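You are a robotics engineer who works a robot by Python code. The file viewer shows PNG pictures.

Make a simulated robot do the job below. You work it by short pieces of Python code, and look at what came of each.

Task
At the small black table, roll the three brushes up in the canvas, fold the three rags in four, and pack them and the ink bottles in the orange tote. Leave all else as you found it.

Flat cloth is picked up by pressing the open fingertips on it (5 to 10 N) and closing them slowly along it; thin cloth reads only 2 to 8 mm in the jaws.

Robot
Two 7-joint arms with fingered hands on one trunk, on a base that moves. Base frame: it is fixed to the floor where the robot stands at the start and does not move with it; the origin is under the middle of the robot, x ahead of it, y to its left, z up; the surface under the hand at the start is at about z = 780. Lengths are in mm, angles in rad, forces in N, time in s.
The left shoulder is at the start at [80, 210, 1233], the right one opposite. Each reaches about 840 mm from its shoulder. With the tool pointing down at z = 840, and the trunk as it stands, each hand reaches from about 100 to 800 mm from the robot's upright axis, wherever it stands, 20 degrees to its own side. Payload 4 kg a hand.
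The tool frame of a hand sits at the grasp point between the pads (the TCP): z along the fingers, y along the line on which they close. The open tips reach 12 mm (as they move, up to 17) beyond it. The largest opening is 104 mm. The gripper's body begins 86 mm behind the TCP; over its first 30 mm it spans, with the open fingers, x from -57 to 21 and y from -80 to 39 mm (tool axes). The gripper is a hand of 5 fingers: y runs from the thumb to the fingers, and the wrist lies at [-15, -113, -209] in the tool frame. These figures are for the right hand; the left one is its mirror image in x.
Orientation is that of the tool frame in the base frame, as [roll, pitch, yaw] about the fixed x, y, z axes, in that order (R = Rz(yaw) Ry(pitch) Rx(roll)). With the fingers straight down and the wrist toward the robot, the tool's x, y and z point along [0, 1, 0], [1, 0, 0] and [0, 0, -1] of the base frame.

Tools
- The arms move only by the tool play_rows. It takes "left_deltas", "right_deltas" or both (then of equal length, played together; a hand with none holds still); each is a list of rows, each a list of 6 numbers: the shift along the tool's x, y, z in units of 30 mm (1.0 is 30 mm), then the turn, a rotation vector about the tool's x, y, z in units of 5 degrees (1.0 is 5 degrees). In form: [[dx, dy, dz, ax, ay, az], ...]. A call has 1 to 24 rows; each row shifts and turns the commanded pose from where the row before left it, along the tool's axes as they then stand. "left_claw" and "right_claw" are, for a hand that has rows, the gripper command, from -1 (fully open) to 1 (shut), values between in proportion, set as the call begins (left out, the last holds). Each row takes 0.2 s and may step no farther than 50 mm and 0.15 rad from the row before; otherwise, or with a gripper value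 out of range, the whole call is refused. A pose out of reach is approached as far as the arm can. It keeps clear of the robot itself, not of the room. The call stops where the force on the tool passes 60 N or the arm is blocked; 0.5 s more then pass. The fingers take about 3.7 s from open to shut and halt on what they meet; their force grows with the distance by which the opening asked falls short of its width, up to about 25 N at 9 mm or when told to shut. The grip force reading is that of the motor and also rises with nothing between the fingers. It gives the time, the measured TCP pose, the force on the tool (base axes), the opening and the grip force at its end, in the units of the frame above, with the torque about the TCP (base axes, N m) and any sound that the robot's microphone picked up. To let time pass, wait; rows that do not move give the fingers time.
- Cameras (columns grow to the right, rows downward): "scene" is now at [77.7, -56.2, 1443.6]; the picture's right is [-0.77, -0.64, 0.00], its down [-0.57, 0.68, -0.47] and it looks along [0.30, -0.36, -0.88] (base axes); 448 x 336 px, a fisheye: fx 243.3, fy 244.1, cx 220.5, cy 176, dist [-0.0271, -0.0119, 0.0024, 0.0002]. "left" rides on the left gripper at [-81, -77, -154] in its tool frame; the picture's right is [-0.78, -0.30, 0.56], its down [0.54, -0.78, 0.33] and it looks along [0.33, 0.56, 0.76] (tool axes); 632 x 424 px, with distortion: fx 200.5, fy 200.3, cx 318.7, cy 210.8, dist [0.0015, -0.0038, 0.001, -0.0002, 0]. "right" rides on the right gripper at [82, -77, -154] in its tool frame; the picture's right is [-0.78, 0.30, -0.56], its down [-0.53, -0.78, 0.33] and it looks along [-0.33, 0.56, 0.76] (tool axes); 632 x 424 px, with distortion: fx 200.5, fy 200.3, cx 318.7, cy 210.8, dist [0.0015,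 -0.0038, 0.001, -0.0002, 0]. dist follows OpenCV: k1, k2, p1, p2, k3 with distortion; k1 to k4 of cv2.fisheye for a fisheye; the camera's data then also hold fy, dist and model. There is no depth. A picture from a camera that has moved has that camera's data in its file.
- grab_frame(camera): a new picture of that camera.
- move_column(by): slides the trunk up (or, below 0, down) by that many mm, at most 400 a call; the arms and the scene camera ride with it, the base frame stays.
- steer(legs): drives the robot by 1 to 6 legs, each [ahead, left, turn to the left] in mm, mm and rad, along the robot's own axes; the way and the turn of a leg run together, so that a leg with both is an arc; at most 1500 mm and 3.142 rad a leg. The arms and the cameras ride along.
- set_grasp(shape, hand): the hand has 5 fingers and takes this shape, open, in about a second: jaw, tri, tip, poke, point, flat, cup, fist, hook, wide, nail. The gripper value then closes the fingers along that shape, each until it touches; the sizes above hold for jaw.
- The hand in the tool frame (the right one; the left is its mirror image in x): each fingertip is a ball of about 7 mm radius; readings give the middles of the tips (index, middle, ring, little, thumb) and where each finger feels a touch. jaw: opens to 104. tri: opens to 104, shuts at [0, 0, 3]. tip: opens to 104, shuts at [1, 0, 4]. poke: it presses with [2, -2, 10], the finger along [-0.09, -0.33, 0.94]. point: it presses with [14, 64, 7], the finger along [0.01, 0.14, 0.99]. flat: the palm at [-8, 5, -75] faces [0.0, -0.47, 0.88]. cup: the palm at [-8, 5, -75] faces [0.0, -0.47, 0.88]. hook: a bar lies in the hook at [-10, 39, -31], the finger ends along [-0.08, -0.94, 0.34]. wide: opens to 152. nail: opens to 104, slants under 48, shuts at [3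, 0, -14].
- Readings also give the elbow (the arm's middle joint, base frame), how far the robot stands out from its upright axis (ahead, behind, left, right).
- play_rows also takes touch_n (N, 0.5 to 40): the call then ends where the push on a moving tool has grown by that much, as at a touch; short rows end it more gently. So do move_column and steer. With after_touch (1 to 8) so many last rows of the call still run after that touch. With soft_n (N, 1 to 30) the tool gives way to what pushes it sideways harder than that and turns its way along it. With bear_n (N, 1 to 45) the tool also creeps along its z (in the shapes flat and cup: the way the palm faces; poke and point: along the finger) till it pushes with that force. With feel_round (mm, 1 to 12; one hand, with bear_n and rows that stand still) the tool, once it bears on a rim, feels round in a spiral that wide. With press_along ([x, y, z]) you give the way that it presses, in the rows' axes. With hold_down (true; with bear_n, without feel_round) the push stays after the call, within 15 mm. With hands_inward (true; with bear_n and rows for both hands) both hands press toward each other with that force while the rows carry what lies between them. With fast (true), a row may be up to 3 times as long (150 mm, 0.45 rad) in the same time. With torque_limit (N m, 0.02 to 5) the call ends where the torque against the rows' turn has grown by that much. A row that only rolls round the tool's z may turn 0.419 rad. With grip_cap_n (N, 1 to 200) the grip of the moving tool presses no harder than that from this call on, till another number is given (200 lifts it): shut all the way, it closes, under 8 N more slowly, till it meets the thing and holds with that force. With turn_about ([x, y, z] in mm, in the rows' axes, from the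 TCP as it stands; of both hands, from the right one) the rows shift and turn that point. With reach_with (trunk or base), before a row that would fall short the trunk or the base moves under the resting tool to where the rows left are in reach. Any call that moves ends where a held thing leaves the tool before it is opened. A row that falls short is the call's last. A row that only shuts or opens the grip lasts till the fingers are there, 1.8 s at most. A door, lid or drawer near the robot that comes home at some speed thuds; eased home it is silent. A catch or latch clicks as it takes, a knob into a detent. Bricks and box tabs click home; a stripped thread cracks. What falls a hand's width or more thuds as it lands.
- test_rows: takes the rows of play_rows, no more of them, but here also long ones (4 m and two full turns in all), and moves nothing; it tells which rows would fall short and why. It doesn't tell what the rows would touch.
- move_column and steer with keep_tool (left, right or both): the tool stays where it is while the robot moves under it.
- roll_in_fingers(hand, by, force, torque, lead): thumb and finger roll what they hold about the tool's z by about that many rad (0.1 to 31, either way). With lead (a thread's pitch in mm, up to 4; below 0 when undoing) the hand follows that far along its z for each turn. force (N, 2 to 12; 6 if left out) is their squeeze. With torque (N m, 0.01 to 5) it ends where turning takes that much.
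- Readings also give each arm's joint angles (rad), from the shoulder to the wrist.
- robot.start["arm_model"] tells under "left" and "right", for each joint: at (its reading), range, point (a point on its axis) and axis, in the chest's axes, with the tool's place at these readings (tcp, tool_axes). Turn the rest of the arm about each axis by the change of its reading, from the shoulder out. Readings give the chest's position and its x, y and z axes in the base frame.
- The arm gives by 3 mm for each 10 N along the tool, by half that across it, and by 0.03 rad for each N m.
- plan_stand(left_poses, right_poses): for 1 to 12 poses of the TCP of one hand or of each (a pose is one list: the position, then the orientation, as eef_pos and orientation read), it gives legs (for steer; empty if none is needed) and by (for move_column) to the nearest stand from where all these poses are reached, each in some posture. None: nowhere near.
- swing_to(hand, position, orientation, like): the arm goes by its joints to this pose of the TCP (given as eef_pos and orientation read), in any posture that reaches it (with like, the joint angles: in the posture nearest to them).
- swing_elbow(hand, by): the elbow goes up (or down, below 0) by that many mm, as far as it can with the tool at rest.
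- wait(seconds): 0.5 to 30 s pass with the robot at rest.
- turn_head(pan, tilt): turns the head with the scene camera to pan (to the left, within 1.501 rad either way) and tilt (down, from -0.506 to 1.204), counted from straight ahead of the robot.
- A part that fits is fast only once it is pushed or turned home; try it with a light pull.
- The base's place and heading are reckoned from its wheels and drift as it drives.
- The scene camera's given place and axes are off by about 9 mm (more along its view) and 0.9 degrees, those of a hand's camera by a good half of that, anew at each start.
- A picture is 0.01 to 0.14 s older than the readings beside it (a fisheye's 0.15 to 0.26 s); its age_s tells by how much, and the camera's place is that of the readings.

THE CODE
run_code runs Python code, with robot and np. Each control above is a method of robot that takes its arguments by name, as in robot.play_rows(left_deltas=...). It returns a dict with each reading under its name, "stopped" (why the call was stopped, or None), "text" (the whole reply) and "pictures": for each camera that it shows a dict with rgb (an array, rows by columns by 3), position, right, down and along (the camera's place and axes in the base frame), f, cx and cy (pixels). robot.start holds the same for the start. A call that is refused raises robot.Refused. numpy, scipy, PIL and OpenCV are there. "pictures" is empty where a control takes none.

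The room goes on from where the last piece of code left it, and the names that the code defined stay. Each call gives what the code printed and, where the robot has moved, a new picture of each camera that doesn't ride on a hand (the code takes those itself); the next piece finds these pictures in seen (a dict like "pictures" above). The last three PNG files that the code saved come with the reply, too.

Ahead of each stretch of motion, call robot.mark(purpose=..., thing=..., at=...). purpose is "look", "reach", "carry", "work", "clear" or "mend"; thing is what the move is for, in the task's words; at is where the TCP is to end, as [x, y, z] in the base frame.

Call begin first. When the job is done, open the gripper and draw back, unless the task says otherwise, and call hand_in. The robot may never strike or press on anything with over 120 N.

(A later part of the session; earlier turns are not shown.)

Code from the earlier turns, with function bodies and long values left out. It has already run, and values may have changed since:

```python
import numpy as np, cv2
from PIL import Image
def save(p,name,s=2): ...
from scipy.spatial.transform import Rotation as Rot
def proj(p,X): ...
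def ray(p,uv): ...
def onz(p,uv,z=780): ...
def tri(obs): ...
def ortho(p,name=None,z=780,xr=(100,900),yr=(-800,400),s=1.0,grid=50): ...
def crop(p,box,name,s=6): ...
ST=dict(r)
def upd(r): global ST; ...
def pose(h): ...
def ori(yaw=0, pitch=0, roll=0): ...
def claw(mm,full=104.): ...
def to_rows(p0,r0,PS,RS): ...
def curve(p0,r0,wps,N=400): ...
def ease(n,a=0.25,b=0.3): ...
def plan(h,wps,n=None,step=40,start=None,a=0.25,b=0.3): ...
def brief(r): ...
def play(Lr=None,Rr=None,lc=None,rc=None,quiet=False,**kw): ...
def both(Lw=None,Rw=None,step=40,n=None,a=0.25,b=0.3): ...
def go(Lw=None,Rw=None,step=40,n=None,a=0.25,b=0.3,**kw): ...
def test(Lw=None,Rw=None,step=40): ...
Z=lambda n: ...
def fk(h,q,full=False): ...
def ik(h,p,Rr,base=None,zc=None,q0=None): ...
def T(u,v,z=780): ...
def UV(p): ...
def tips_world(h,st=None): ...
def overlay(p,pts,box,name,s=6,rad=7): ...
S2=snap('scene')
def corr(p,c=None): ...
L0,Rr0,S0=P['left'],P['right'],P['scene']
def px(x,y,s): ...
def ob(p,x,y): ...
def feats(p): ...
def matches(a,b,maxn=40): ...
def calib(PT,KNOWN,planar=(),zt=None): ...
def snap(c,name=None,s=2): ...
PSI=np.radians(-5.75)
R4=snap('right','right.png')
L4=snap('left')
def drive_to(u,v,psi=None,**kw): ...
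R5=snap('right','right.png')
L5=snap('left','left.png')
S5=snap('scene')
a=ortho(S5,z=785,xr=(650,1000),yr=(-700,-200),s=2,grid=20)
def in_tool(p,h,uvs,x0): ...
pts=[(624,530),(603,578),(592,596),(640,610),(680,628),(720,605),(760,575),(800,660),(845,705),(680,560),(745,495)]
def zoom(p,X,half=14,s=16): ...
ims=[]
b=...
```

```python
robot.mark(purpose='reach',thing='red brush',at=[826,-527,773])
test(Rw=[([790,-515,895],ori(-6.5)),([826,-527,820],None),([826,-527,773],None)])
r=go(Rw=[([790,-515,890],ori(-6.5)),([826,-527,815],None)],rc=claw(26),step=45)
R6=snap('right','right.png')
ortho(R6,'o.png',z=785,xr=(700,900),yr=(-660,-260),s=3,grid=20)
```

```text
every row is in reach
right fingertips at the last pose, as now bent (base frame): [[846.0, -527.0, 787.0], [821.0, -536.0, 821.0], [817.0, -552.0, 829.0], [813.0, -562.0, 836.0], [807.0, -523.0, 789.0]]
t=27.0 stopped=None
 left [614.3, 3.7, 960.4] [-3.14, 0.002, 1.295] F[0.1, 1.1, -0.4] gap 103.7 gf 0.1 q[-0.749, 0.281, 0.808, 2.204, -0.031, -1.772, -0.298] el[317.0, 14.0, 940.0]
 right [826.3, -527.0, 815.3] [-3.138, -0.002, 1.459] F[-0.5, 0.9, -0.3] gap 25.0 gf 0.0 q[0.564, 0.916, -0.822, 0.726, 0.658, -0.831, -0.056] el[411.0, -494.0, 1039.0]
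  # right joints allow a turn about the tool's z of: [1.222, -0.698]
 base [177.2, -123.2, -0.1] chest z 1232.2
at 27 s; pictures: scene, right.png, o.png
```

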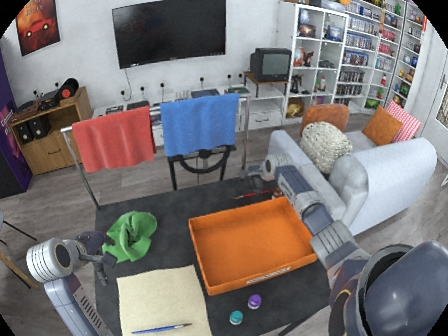

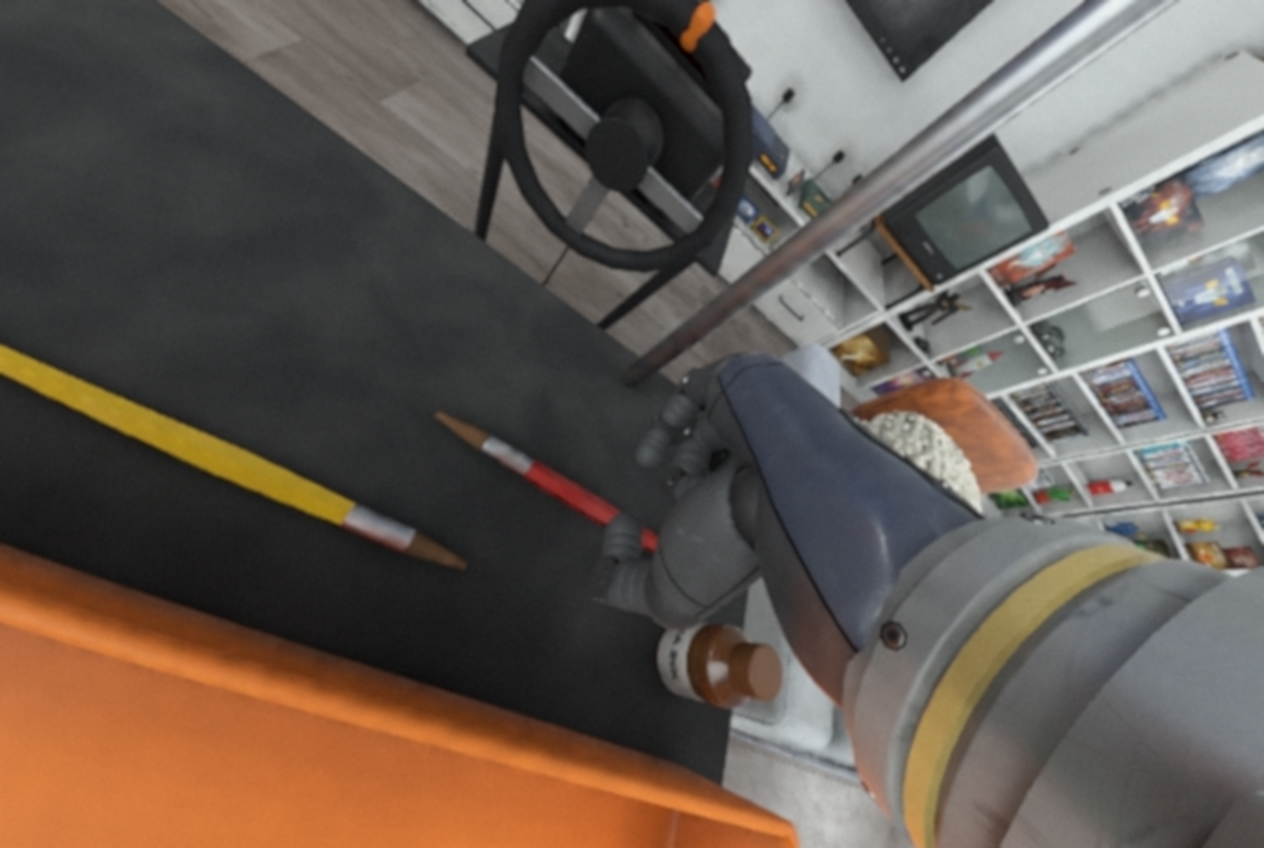

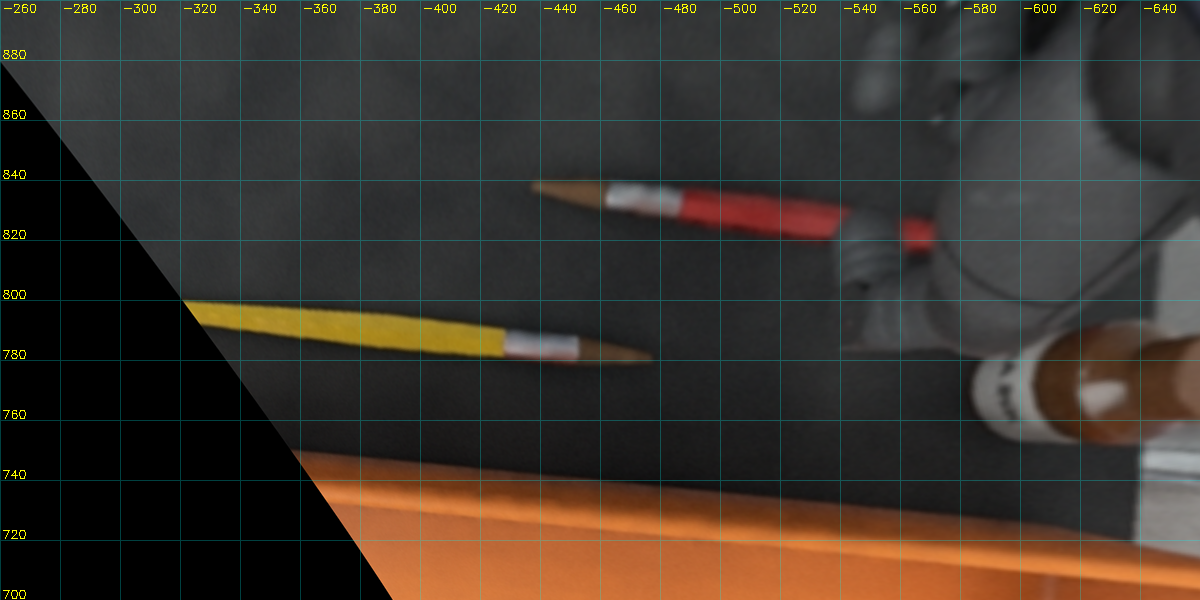

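```python
def touch(r): return [l for l in r['text'].split('\n') if '_touch' in l]
r=go(Rw=[([827.8,-527,774],ori(-6.9))],n=4,quiet=True); print(r['right_eef_pos'],r['right_wrist_force'],touch(r))
r=play(Rr=Z(5),bear_n=5,quiet=True); print(r['right_eef_pos'],r['right_wrist_force'],touch(r))
if touch(r):
    r=play(Rr=Z(4),rc=1,bear_n=4,grip_cap_n=4.5); print(tips_world('right')[[0,4]])
R7=snap('right','right.png')
```

```text
[827.8, -527.3, 773.6] [-0.9, 1.2, 2.2] ['right_touch: [[6.2, 15.8, -5.6], -, -, -, -]']
[828.7, -527.5, 772.6] [0.1, 0.2, 3.2] ['right_touch: [[6.0, 16.0, -7.0], -, -, -, [1.7, -20.8, -7.2]]']
t=31.5 stopped=None
 left [614.2, 4.0, 960.4] [-3.142, 0.002, 1.295] F[-0.1, 1.2, -0.2] gap 103.7 gf 0.0 q[-0.747, 0.283, 0.808, 2.203, -0.033, -1.772, -0.298] el[317.0, 14.0, 940.0]
 right [829.3, -527.0, 772.7] [3.131, 0.0, 1.45] F[0.2, 0.1, 4.8] gap 8.1 gf 4.3 q[0.501, 0.901, -0.798, 0.567, 0.684, -0.682, -0.113] el[418.0, -481.0, 1035.0]
  # left_mean force: [0.03, 1.08, -0.36]
  # right_mean force: [0.62, -0.18, 4.36]
  # right_touch: [[4.4, 8.4, -11.0], -, -, -, [2.1, -7.7, -12.5]]
  # right joints allow a turn about the tool's z of: [1.047, -0.524]
 base [177.2, -123.2, -0.1] chest z 1232.2
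[[ 839.75855917 -525.04604687  787.20829443]
 [ 816.18122552 -522.58699373  787.2572364 ]]
at 32 s; pictures: scene, right.png
```

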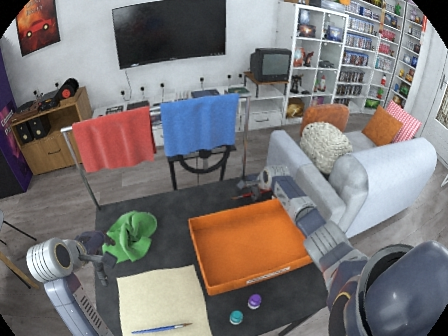

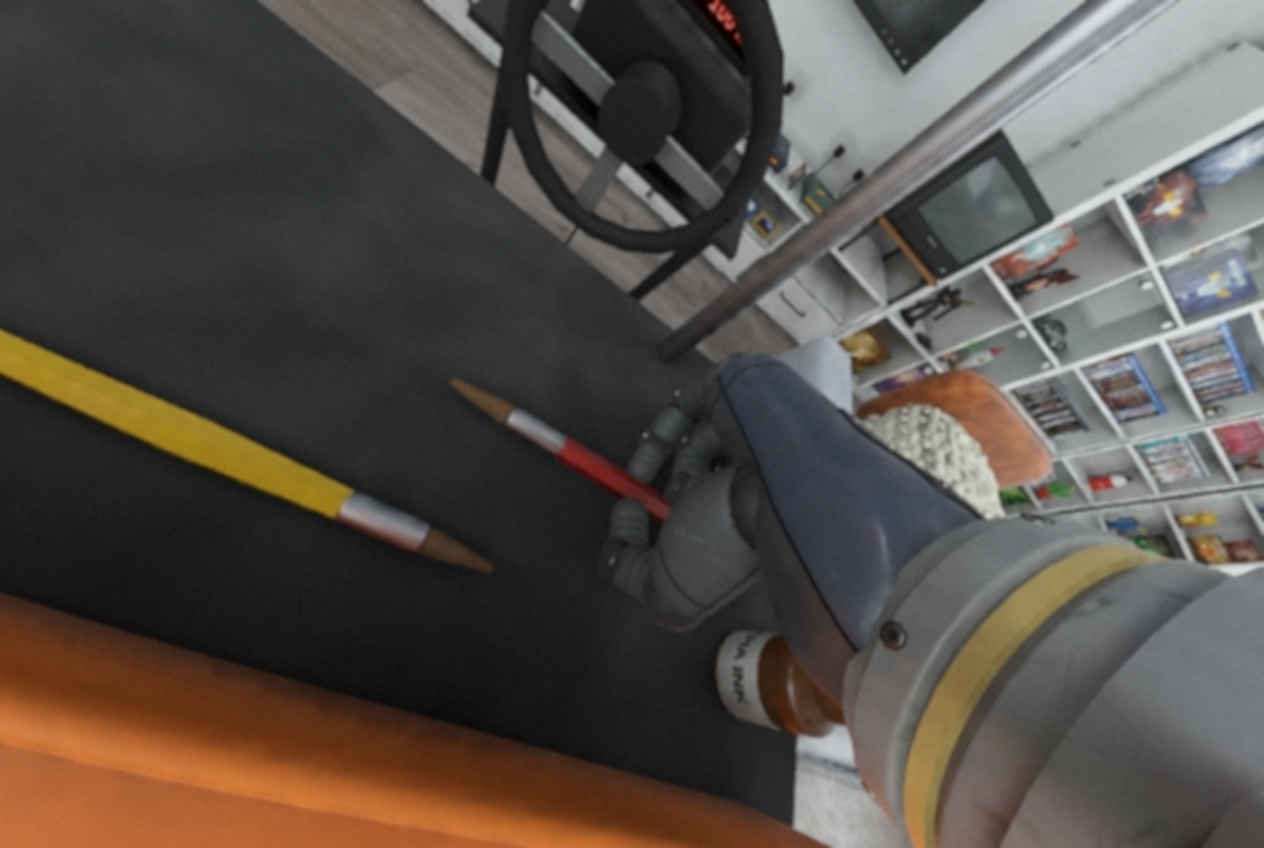

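```python
print('blue now',UV(onz(L5,[px(897,768,2),px(1060,680,2),px(1213,593,2)],787)))
tgt=T(104,-206,788)
p0,r0=pose('right')
lift=to_rows(p0,r0,[p0+[0,0,8],p0+[0,0,18]],[r0,r0])
W=[([826,-515,850],None),([760,-440,880],None),([590,-200,875],ori(-6)),(tgt+[8,-10,40],ori(-5.5)),(tgt,ori(-5.5))]
rows=plan('right',W,start=(p0+[0,0,18],r0),step=48)
print(len(rows))
Lr=plan('left',[([600,230,930],ori(-35))],n=14)+Z(len(rows)+2-14)
t=robot.test_rows(right_deltas=(lift+rows)[:24],left_deltas=Lr[:24]); print(t['text'])
```

```text
blue now [[  88.4 -105.9]
 [  87.  -204.7]
 [  86.3 -284.1]]
20
every row is in reach
left fingertips at the last pose, as now bent (base frame): [[644.0, 192.0, 927.0], [655.0, 205.0, 926.0], [665.0, 218.0, 930.0], [671.0, 232.0, 949.0], [552.0, 264.0, 928.0]]
right fingertips at the last pose, as now bent (base frame): [[481.0, -69.0, 800.0], [467.0, -79.0, 841.0], [462.0, -95.0, 848.0], [461.0, -106.0, 854.0], [458.0, -67.0, 801.0]]
at 32 s; pictures: scene
```

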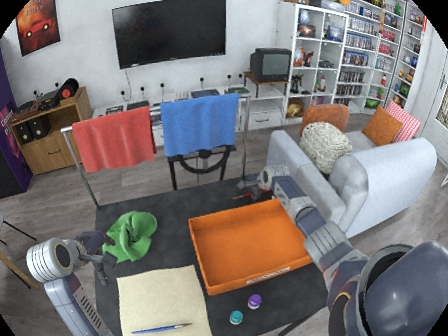

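```python
robot.mark(purpose='carry',thing='red brush',at=list(tgt))
W=[([826,-515,850],None),([760,-440,880],None),([545,-140,878],ori(-6)),(tgt+[6,-4,40],ori(-5.5)),(tgt,ori(-5.5))]
rows=plan('right',W,start=(p0+[0,0,18],r0),step=48)
Lr=plan('left',[([600,230,930],ori(-35))],n=14)+Z(len(rows)+2-14)
r=play(Lr,lift+rows)
R8=snap('right','right.png'); L8=snap('left','left.png')
```

```text
t=37.1 stopped=None
 left [600.3, 230.0, 929.9] [-3.138, 0.007, 0.962] F[-0.8, -1.3, -0.2] gap 103.7 gf 0.1 q[0.667, 0.408, 0.26, 1.801, 0.599, -2.016, -1.105] el[369.0, 127.0, 949.0]
 right [470.5, -70.7, 787.0] [-3.131, 0.007, 1.471] F[-0.5, 1.3, -0.1] gap 6.2 gf 4.8 q[-0.08, 0.206, -1.346, 1.663, -0.431, -1.613, 1.388] el[296.0, -362.0, 938.0]
  # right_touch: [[0.5, 3.0, -9.2], -, -, -, [2.1, -6.8, -10.7]]
  # left joints allow a turn about the tool's z of: [0.0, -2.443]
  # right joints allow a turn about the tool's z of: [0.698, -0.175]
 base [177.2, -123.2, -0.1] chest z 1232.1
at 37 s; pictures: scene, right.png, left.png
```

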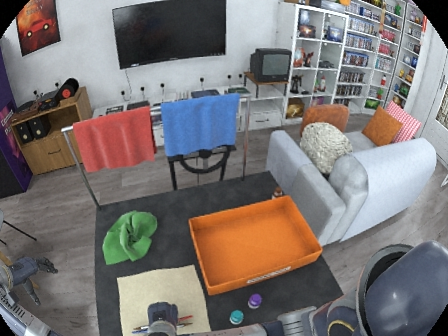

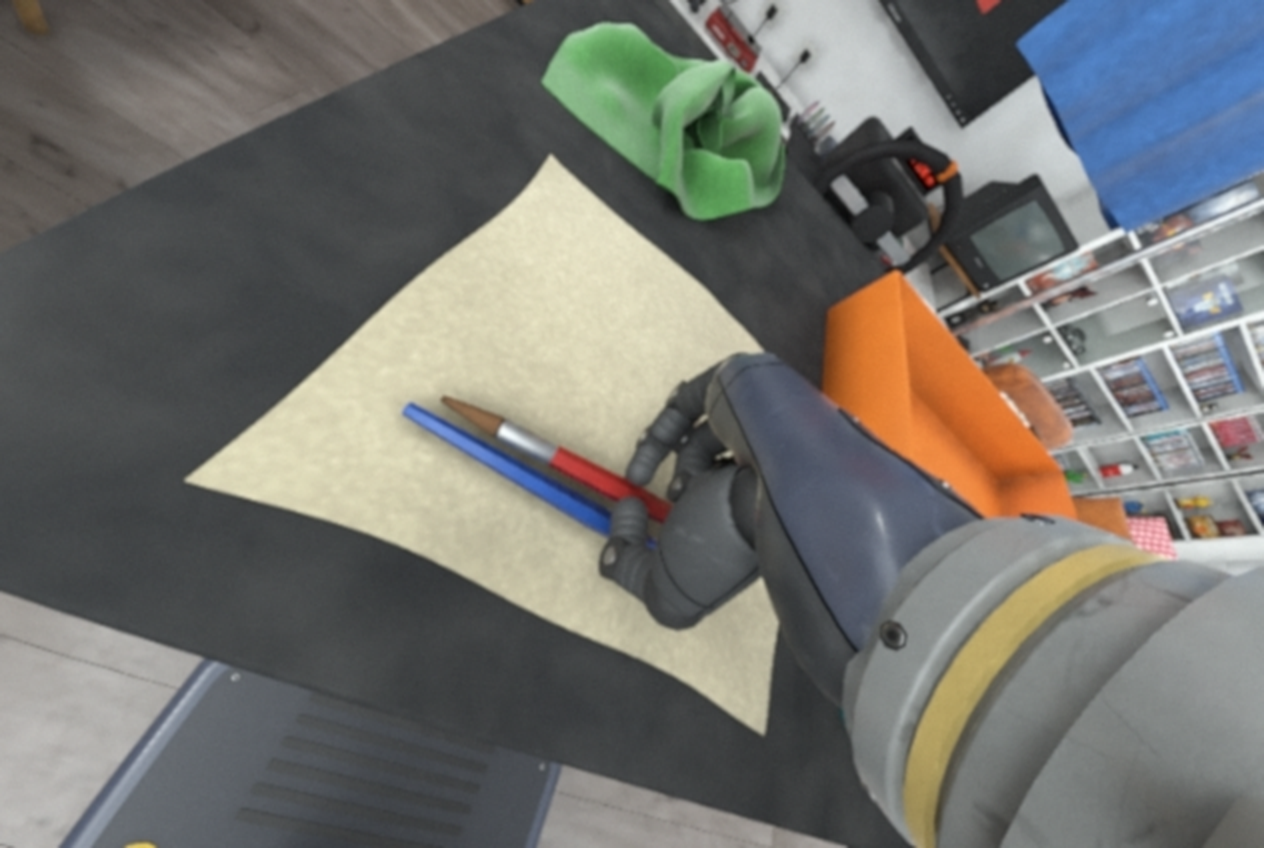

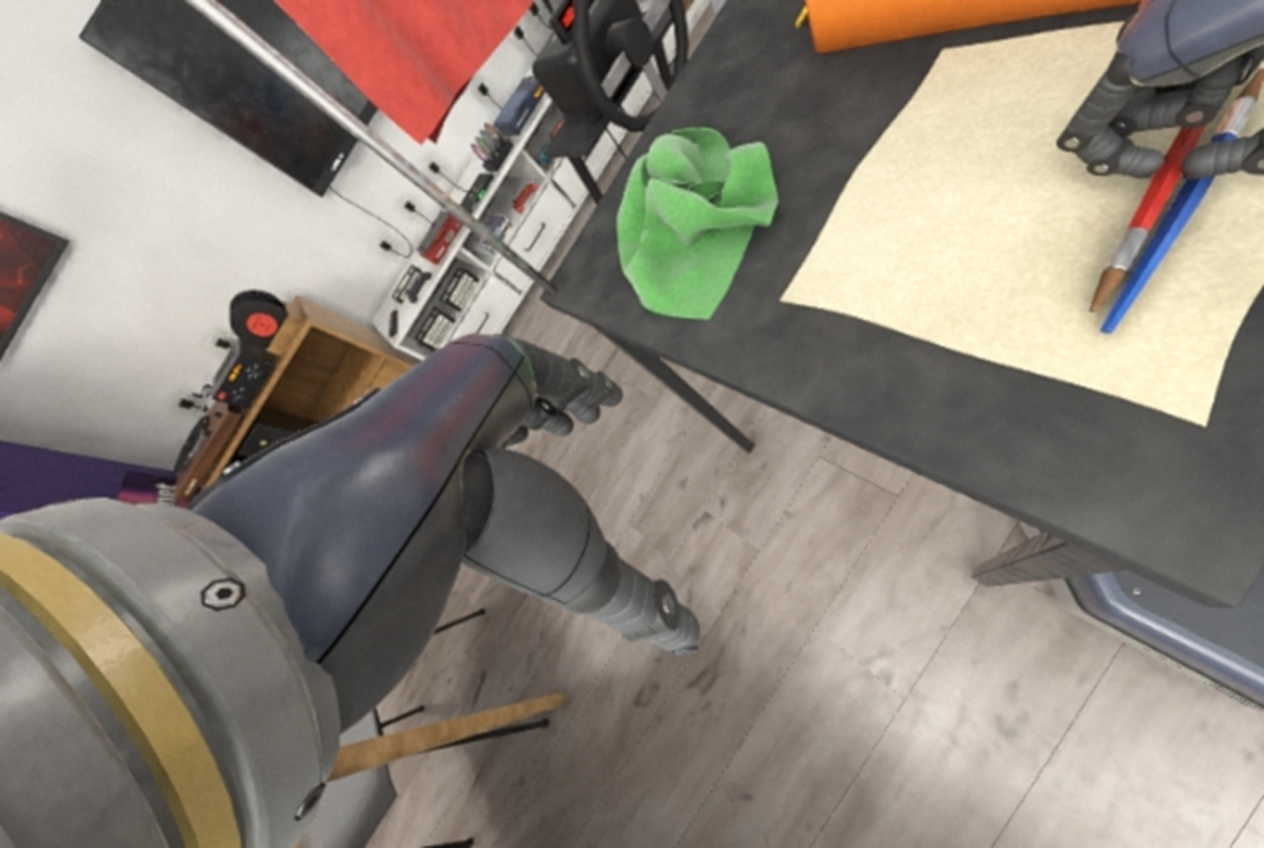

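```python
robot.mark(purpose='clear',thing='red brush',at=[475,-80,830])
r=play(Rr=Z(3),rc=claw(22),quiet=True); print(r['right_finger_gap'])
p0,r0=pose('right')
robot.mark(purpose='reach',thing='yellow brush',at=[810,-395,835])
r=go(Rw=[(p0+[3,-2,40],None),([560,-150,885],None),([780,-375,890],ori(-5.5)),([812,-395,835],None)],rc=claw(60),step=48)
print(r['right_fingertips'])
R9=snap('right','right.png'); L9=snap('left','left.png')
ortho(R9,'o.png',z=785,xr=(700,900),yr=(-560,-240),s=3,grid=20)
```

```text
21.8
t=43.0 stopped=None
 left [600.0, 229.1, 930.5] [-3.138, 0.005, 0.962] F[-0.1, -0.8, -0.7] gap 103.7 gf 0.0 q[0.668, 0.407, 0.26, 1.806, 0.6, -2.018, -1.105] el[369.0, 126.0, 949.0]
 right [812.3, -394.7, 836.3] [3.136, -0.004, 1.475] F[0.0, 0.3, 0.6] gap 59.8 gf 0.1 q[0.466, 0.785, -0.876, 1.075, 0.382, -1.005, 0.326] el[403.0, -463.0, 1011.0]
  # right joints allow a turn about the tool's z of: [1.571, -1.222]
 base [177.2, -123.2, -0.1] chest z 1232.5
[[-0.7, 37.1, -4.9], [-8.3, -3.7, -47.4], [-24.4, -7.1, -54.2], [-36.3, -8.2, -61.7], [-0.6, -38.3, -6.1]]
at 43 s; pictures: scene, right.png, left.png, o.png
```

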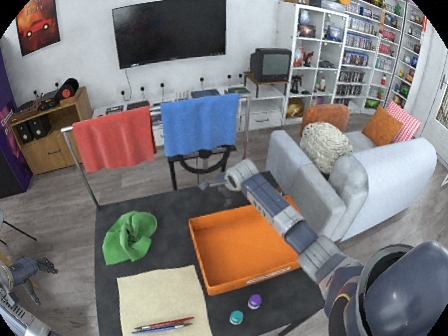

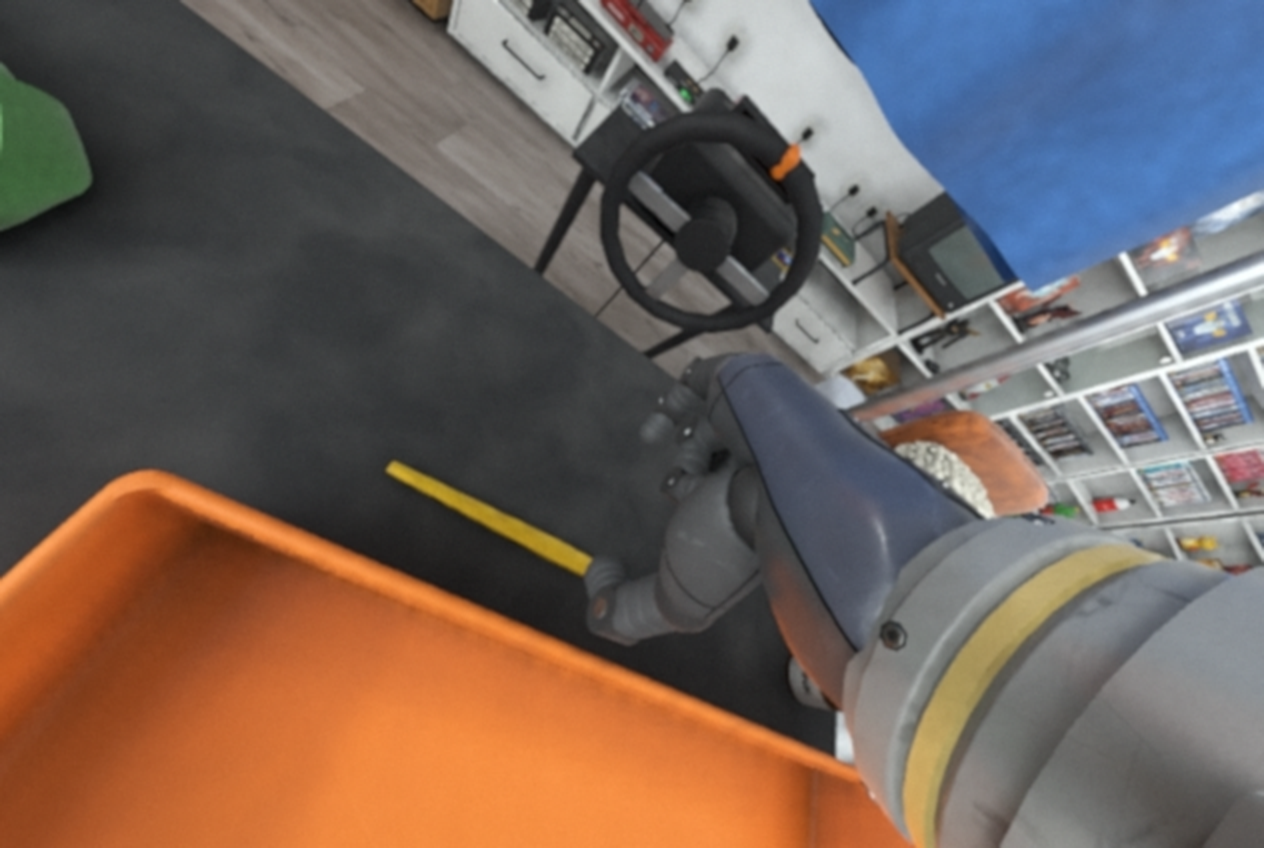

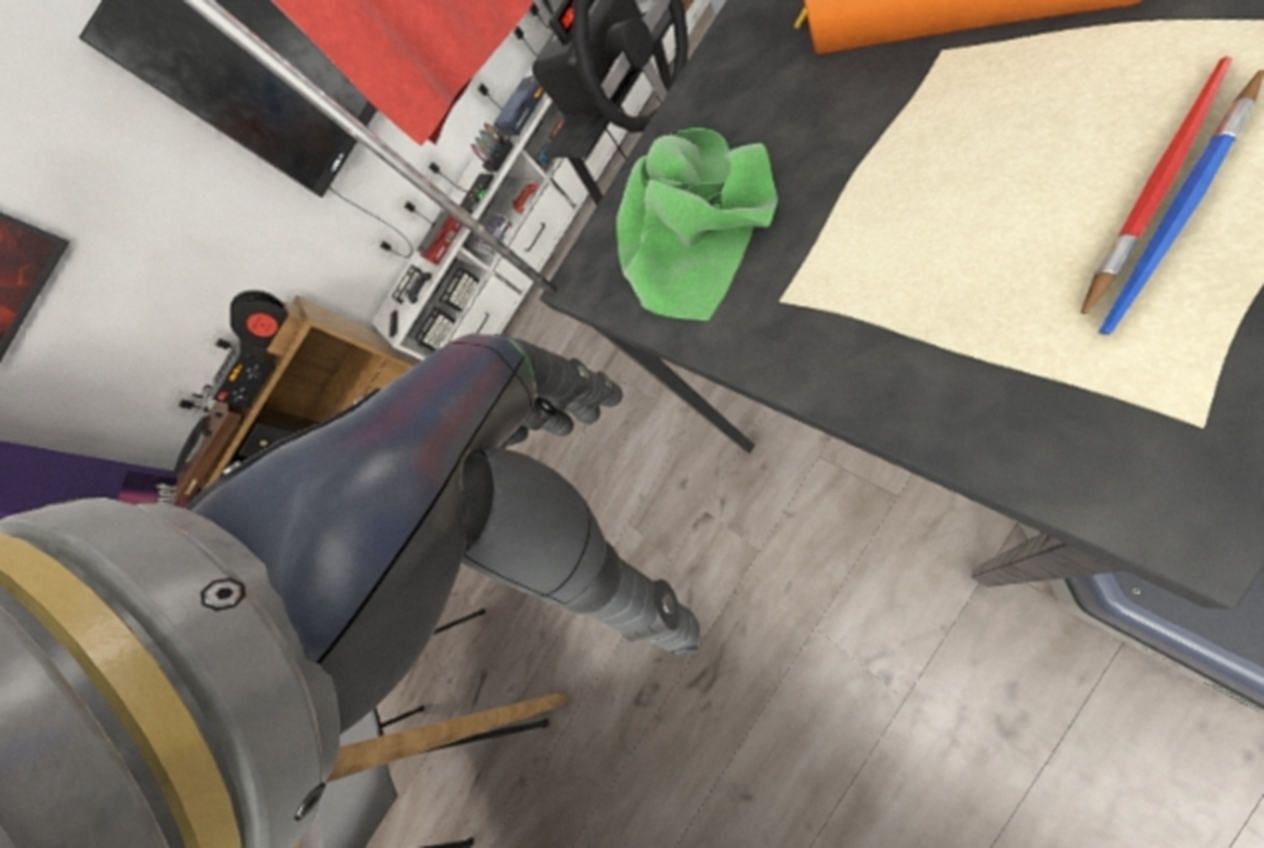

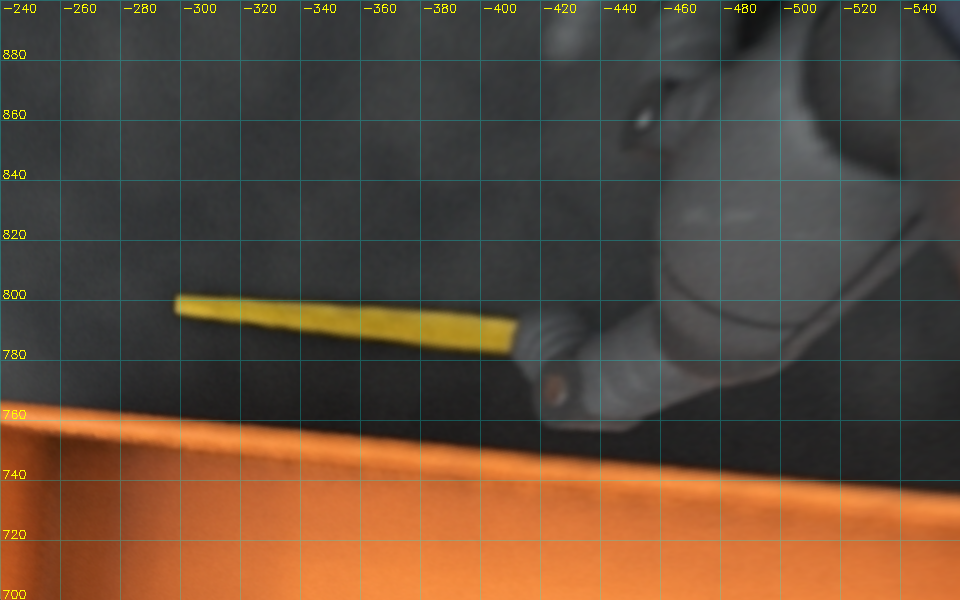

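```python
robot.mark(purpose='reach',thing='yellow brush',at=[813,-395,773])
r=go(Rw=[([813.5,-395,783.5],ori(-5.5))],n=5,quiet=True); print(r['right_eef_pos'],r['right_wrist_force'],touch(r))
p0,r0=pose('right')
if not touch(r) or r['right_wrist_force'][2]<5:
    r=play(Rr=to_rows(p0,r0,[p0+[0,0,-2],p0+[0,0,-5],p0+[0,0,-8],p0+[0,0,-9]],[r0]*4),rc=claw(42),quiet=True); print(r['right_eef_pos'],r['right_wrist_force'],touch(r),r['right_fingertips'],r['right_finger_gap'])
R10=snap('right','right.png')
```

```text
[814.3, -394.5, 783.7] [-0.6, 0.8, 1.5] ['right_touch: [-, -, -, -, [-3.5, -37.2, 4.0]]']
[813.7, -394.9, 774.0] [-1.0, 1.7, 0.9] [] [[0.5, 27.9, -14.7], [-8.3, -3.7, -47.4], [-26.0, -6.4, -55.2], [-36.3, -8.2, -61.7], [1.0, -27.1, -15.3]] 42.2
at 45 s; pictures: scene, right.png
```

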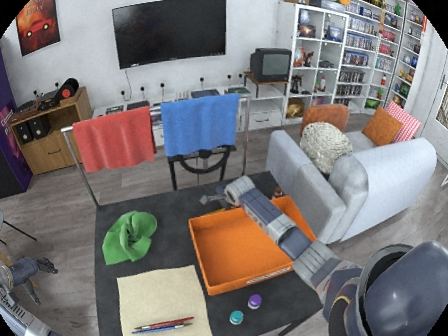

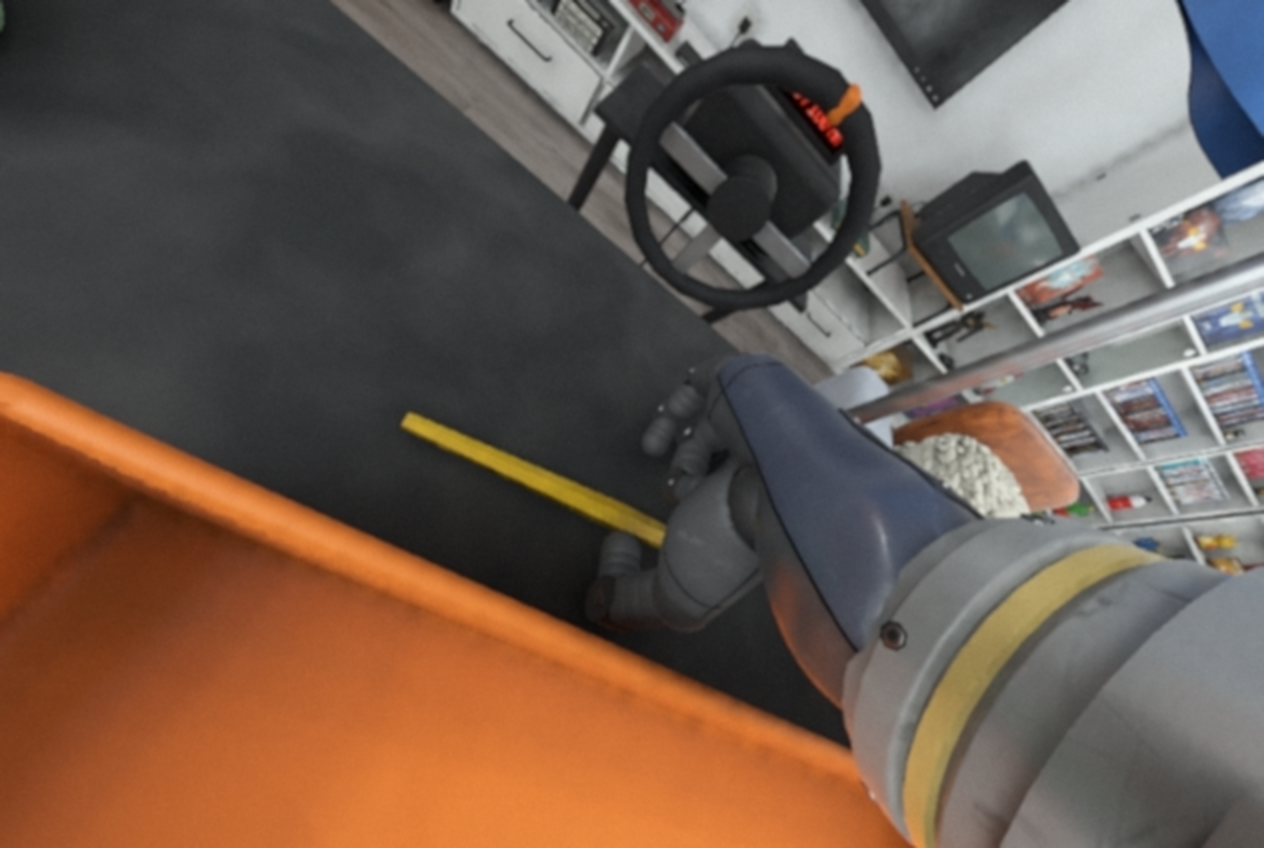

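```python
r=play(Rr=Z(4),bear_n=5,quiet=True); print(r['right_eef_pos'],r['right_wrist_force'],touch(r))
r=play(Rr=Z(4),rc=1,bear_n=4,grip_cap_n=4.5); print(tips_world('right')[[0,4]])
R10=snap('right','right.png')
print('red now',UV(onz(L9,[px(1084,313,2),px(1160,183,2),px(1227,58,2)],787)),'blue',UV(onz(L9,[px(1105,332,2),px(1262,71,2)],787)))
```

```text
[814.6, -394.7, 772.8] [-1.5, 0.0, 4.4] ['right_touch: [[4.7, 24.4, -7.3], -, -, -, [-2.2, -22.7, -7.3]]']
t=49.4 stopped=None
 left [599.9, 229.3, 930.5] [-3.138, 0.005, 0.962] F[-0.4, -1.5, -0.4] gap 103.7 gf 0.1 q[0.667, 0.407, 0.26, 1.805, 0.6, -2.016, -1.105] el[369.0, 126.0, 949.0]
 right [814.5, -394.5, 772.9] [3.138, 0.002, 1.477] F[1.0, 0.9, 3.0] gap 8.1 gf 4.0 q[0.407, 0.745, -0.869, 0.887, 0.36, -0.815, 0.311] el[402.0, -449.0, 1003.0]
  # left_mean force: [-0.32, -1.23, -0.33]
  # right_mean force: [0.21, 0.32, 4.25]
  # right_touch: [[4.5, 7.7, -9.8], -, -, -, [4.4, -8.3, -11.5]]
  # right joints allow a turn about the tool's z of: [1.222, -1.047]
 base [177.2, -123.2, -0.1] chest z 1232.5
[[ 824.88204906 -391.43041362  787.12816562]
 [ 801.37729807 -391.42813931  787.54849364]]
red now [[ 101.6 -114.3]
 [ 102.9 -203.7]
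 [ 104.9 -294.7]] blue [[  89.3 -105.4]
 [  87.5 -284. ]]
at 49 s; pictures: scene, right.png
```

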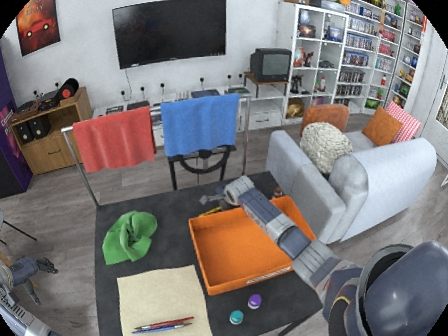

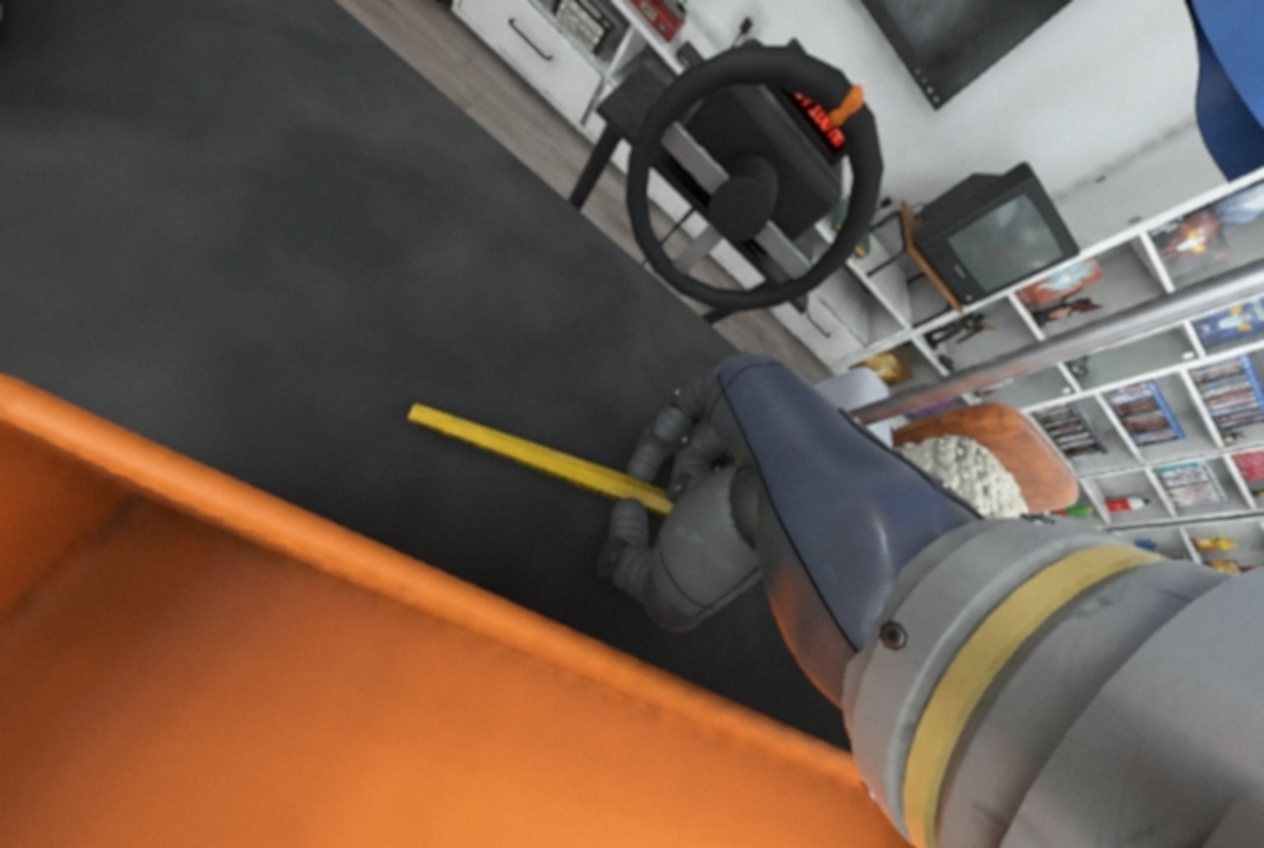

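```python
e=onz(R10,px(410,412,2),785)[0]; g=tips_world('right')[[0,4]].mean(0); ang=np.degrees(np.arctan2(-(e[0]-g[0]),e[1]-g[1])); print(e,g,ang)
yaw=-5.4+(-5.75-ang)
tgt=T(97,-204,789)
robot.mark(purpose='carry',thing='yellow brush',at=list(tgt))
p0,r0=pose('right')
lift=to_rows(p0,r0,[p0+[0,0,8],p0+[1,0,18]],[r0,r0])
W=[([812,-390,850],None),([750,-340,880],None),([545,-135,878],ori(yaw)),(tgt+[6,-4,40],ori(yaw)),(tgt,ori(yaw))]
rows=plan('right',W,start=(p0+[1,0,18],r0),step=48)
t=robot.test_rows(right_deltas=(lift+rows)[:24]); print(yaw,len(rows),t['text'])
if 'every row' in t['text']:
    r=play(None,lift+rows)
    R11=snap('right','right.png'); L11=snap('left','left.png')
```

```text
[ 803.5 -298.6  785. ] [ 813.12967356 -391.42927647  787.33832963] 5.922412220954286
-17.072412220954284 19 every row is in reach
right fingertips at the last pose, as now bent (base frame): [[474.0, -67.0, 802.0], [458.0, -75.0, 844.0], [450.0, -90.0, 850.0], [446.0, -101.0, 856.0], [452.0, -62.0, 803.0]]
t=54.0 stopped=None
 left [600.1, 229.7, 930.2] [-3.138, 0.007, 0.962] F[0.0, 0.1, 1.2] gap 103.7 gf 0.0 q[0.667, 0.407, 0.26, 1.803, 0.599, -2.016, -1.103] el[369.0, 126.0, 949.0]
 right [463.7, -68.0, 788.2] [-3.136, 0.0, 1.272] F[0.2, -0.4, 1.1] gap 5.2 gf 4.4 q[-0.314, 0.278, -1.206, 1.599, -0.386, -1.77, 1.63] el[317.0, -344.0, 942.0]
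  # right_touch: [[1.0, 2.4, -9.0], -, -, -, [2.8, -8.0, -10.8]]
  # right joints allow a turn about the tool's z of: [0.349, -0.349]
 base [177.2, -123.2, -0.1] chest z 1232.3
at 54 s; pictures: scene, right.png, left.png
```

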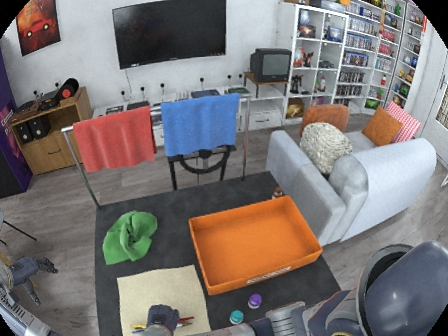

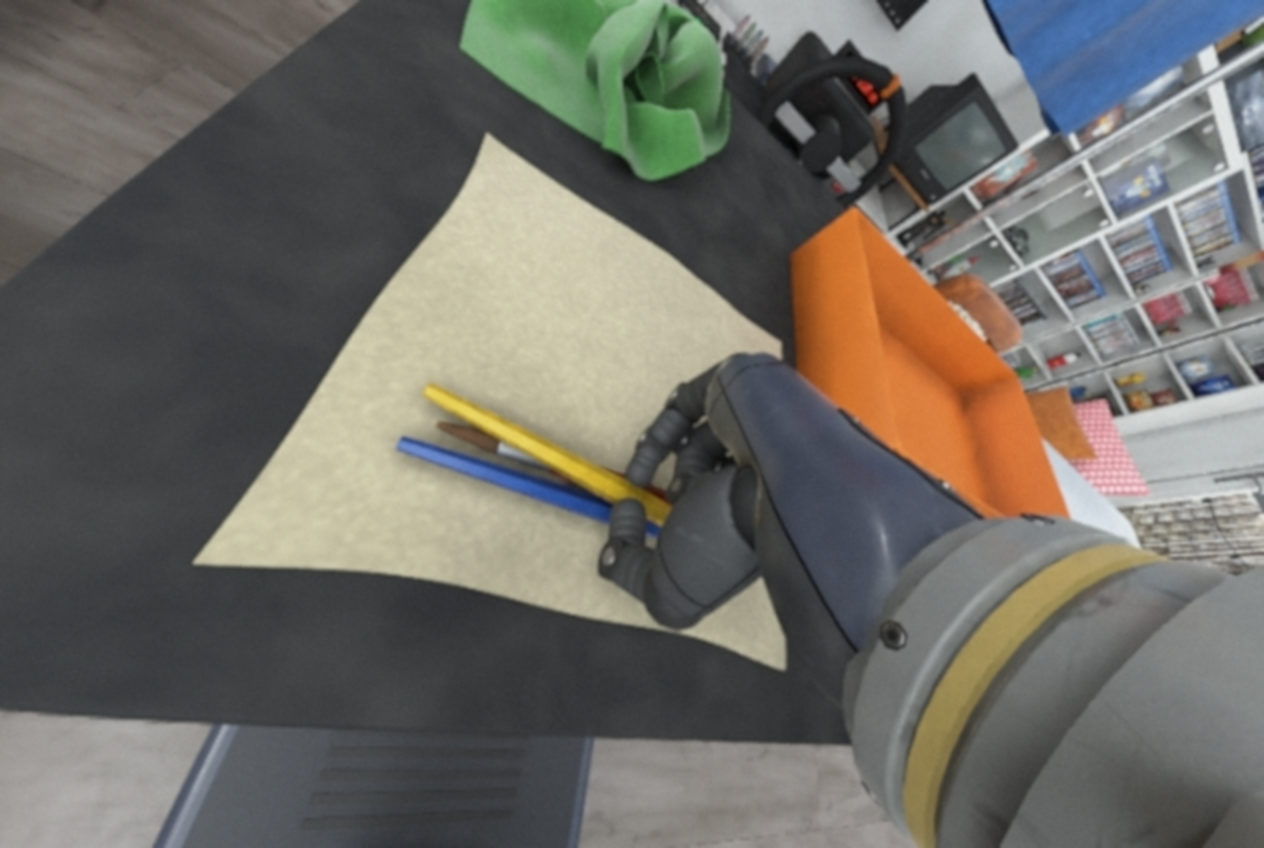

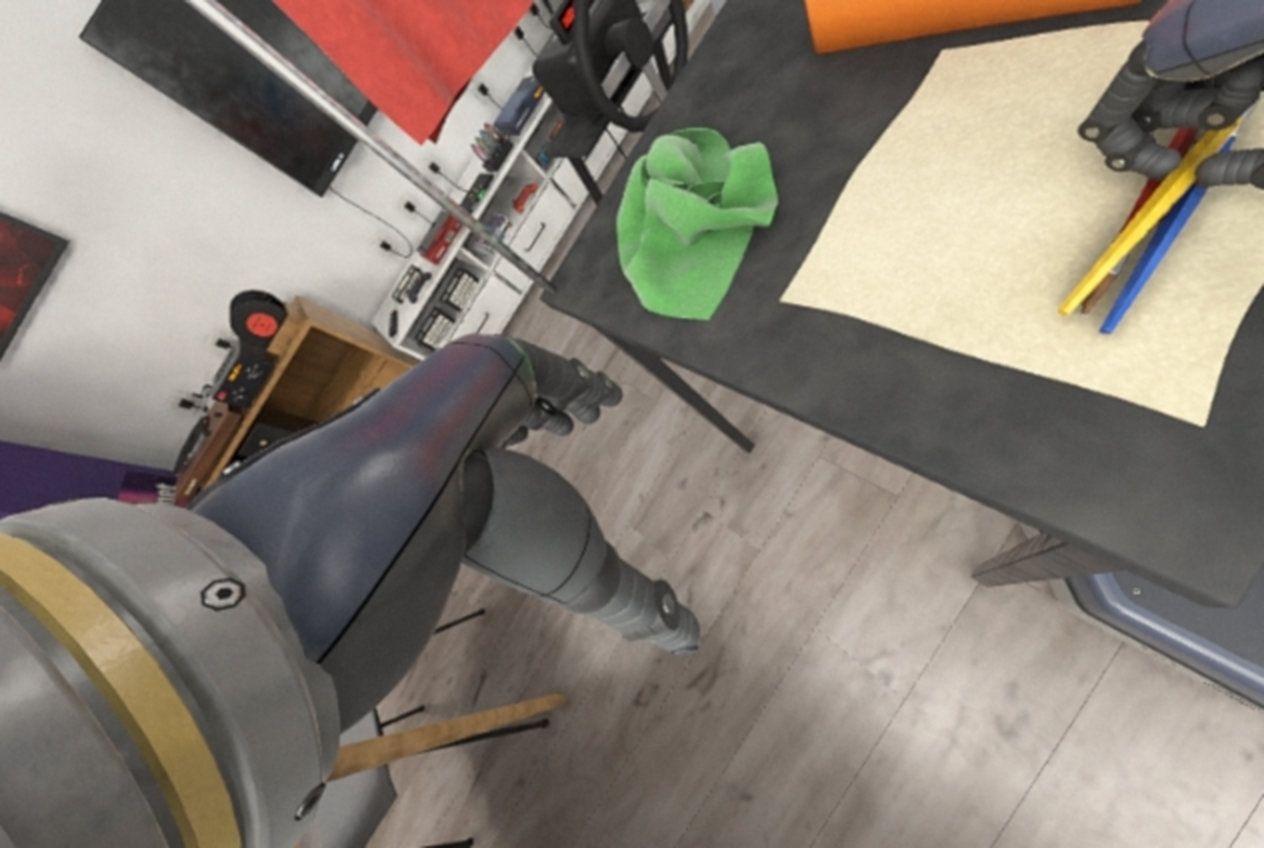

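```python
e,_=tri([(R11,px(429,390,2)),(L11,px(1064,311,2))]); g=tips_world('right')[[0,4]].mean(0); ang=np.degrees(np.arctan2(-(e[0]-g[0]),e[1]-g[1])); print(e,_,g,ang,UV(g))
p0,r0=pose('right'); d=-5.75-ang
r=go(Rw=[(p0+[0,0,0],Rot.from_euler('z',d,degrees=True)*r0)],n=3,quiet=True)
robot.mark(purpose='clear',thing='yellow brush',at=list(p0+[0,0,60]))
r=play(Rr=Z(3),rc=claw(22),quiet=True); print(r['right_finger_gap'])
r=go(Rw=[(p0+[0,0,25],None),(T(90,-290,860),ori(10))],step=40)
R12=snap('right','right.png'); L12=snap('left','left.png')
```

```text
[486.9  24.5 791.3] [0.1, 0.1] [462.30478152 -63.28016045 802.01544353] -15.652398415881388 [  94.1 -199.9]
22.0
t=58.4 stopped=None
 left [600.3, 229.7, 930.2] [-3.138, 0.007, 0.962] F[-1.5, 0.3, 1.4] gap 103.7 gf 0.1 q[0.665, 0.408, 0.258, 1.801, 0.599, -2.014, -1.103] el[369.0, 127.0, 949.0]
 right [449.8, -152.8, 859.7] [-3.138, -0.002, 1.749] F[-0.5, 1.8, -0.8] gap 22.1 gf 0.0 q[-0.014, -0.41, -0.834, 2.169, -0.576, -1.283, 0.431] el[107.0, -345.0, 963.0]
  # right joints allow a turn about the tool's z of: [1.047, -4.712]
 base [177.2, -123.2, -0.1] chest z 1232.4
at 58 s; pictures: scene, right.png, left.png
```

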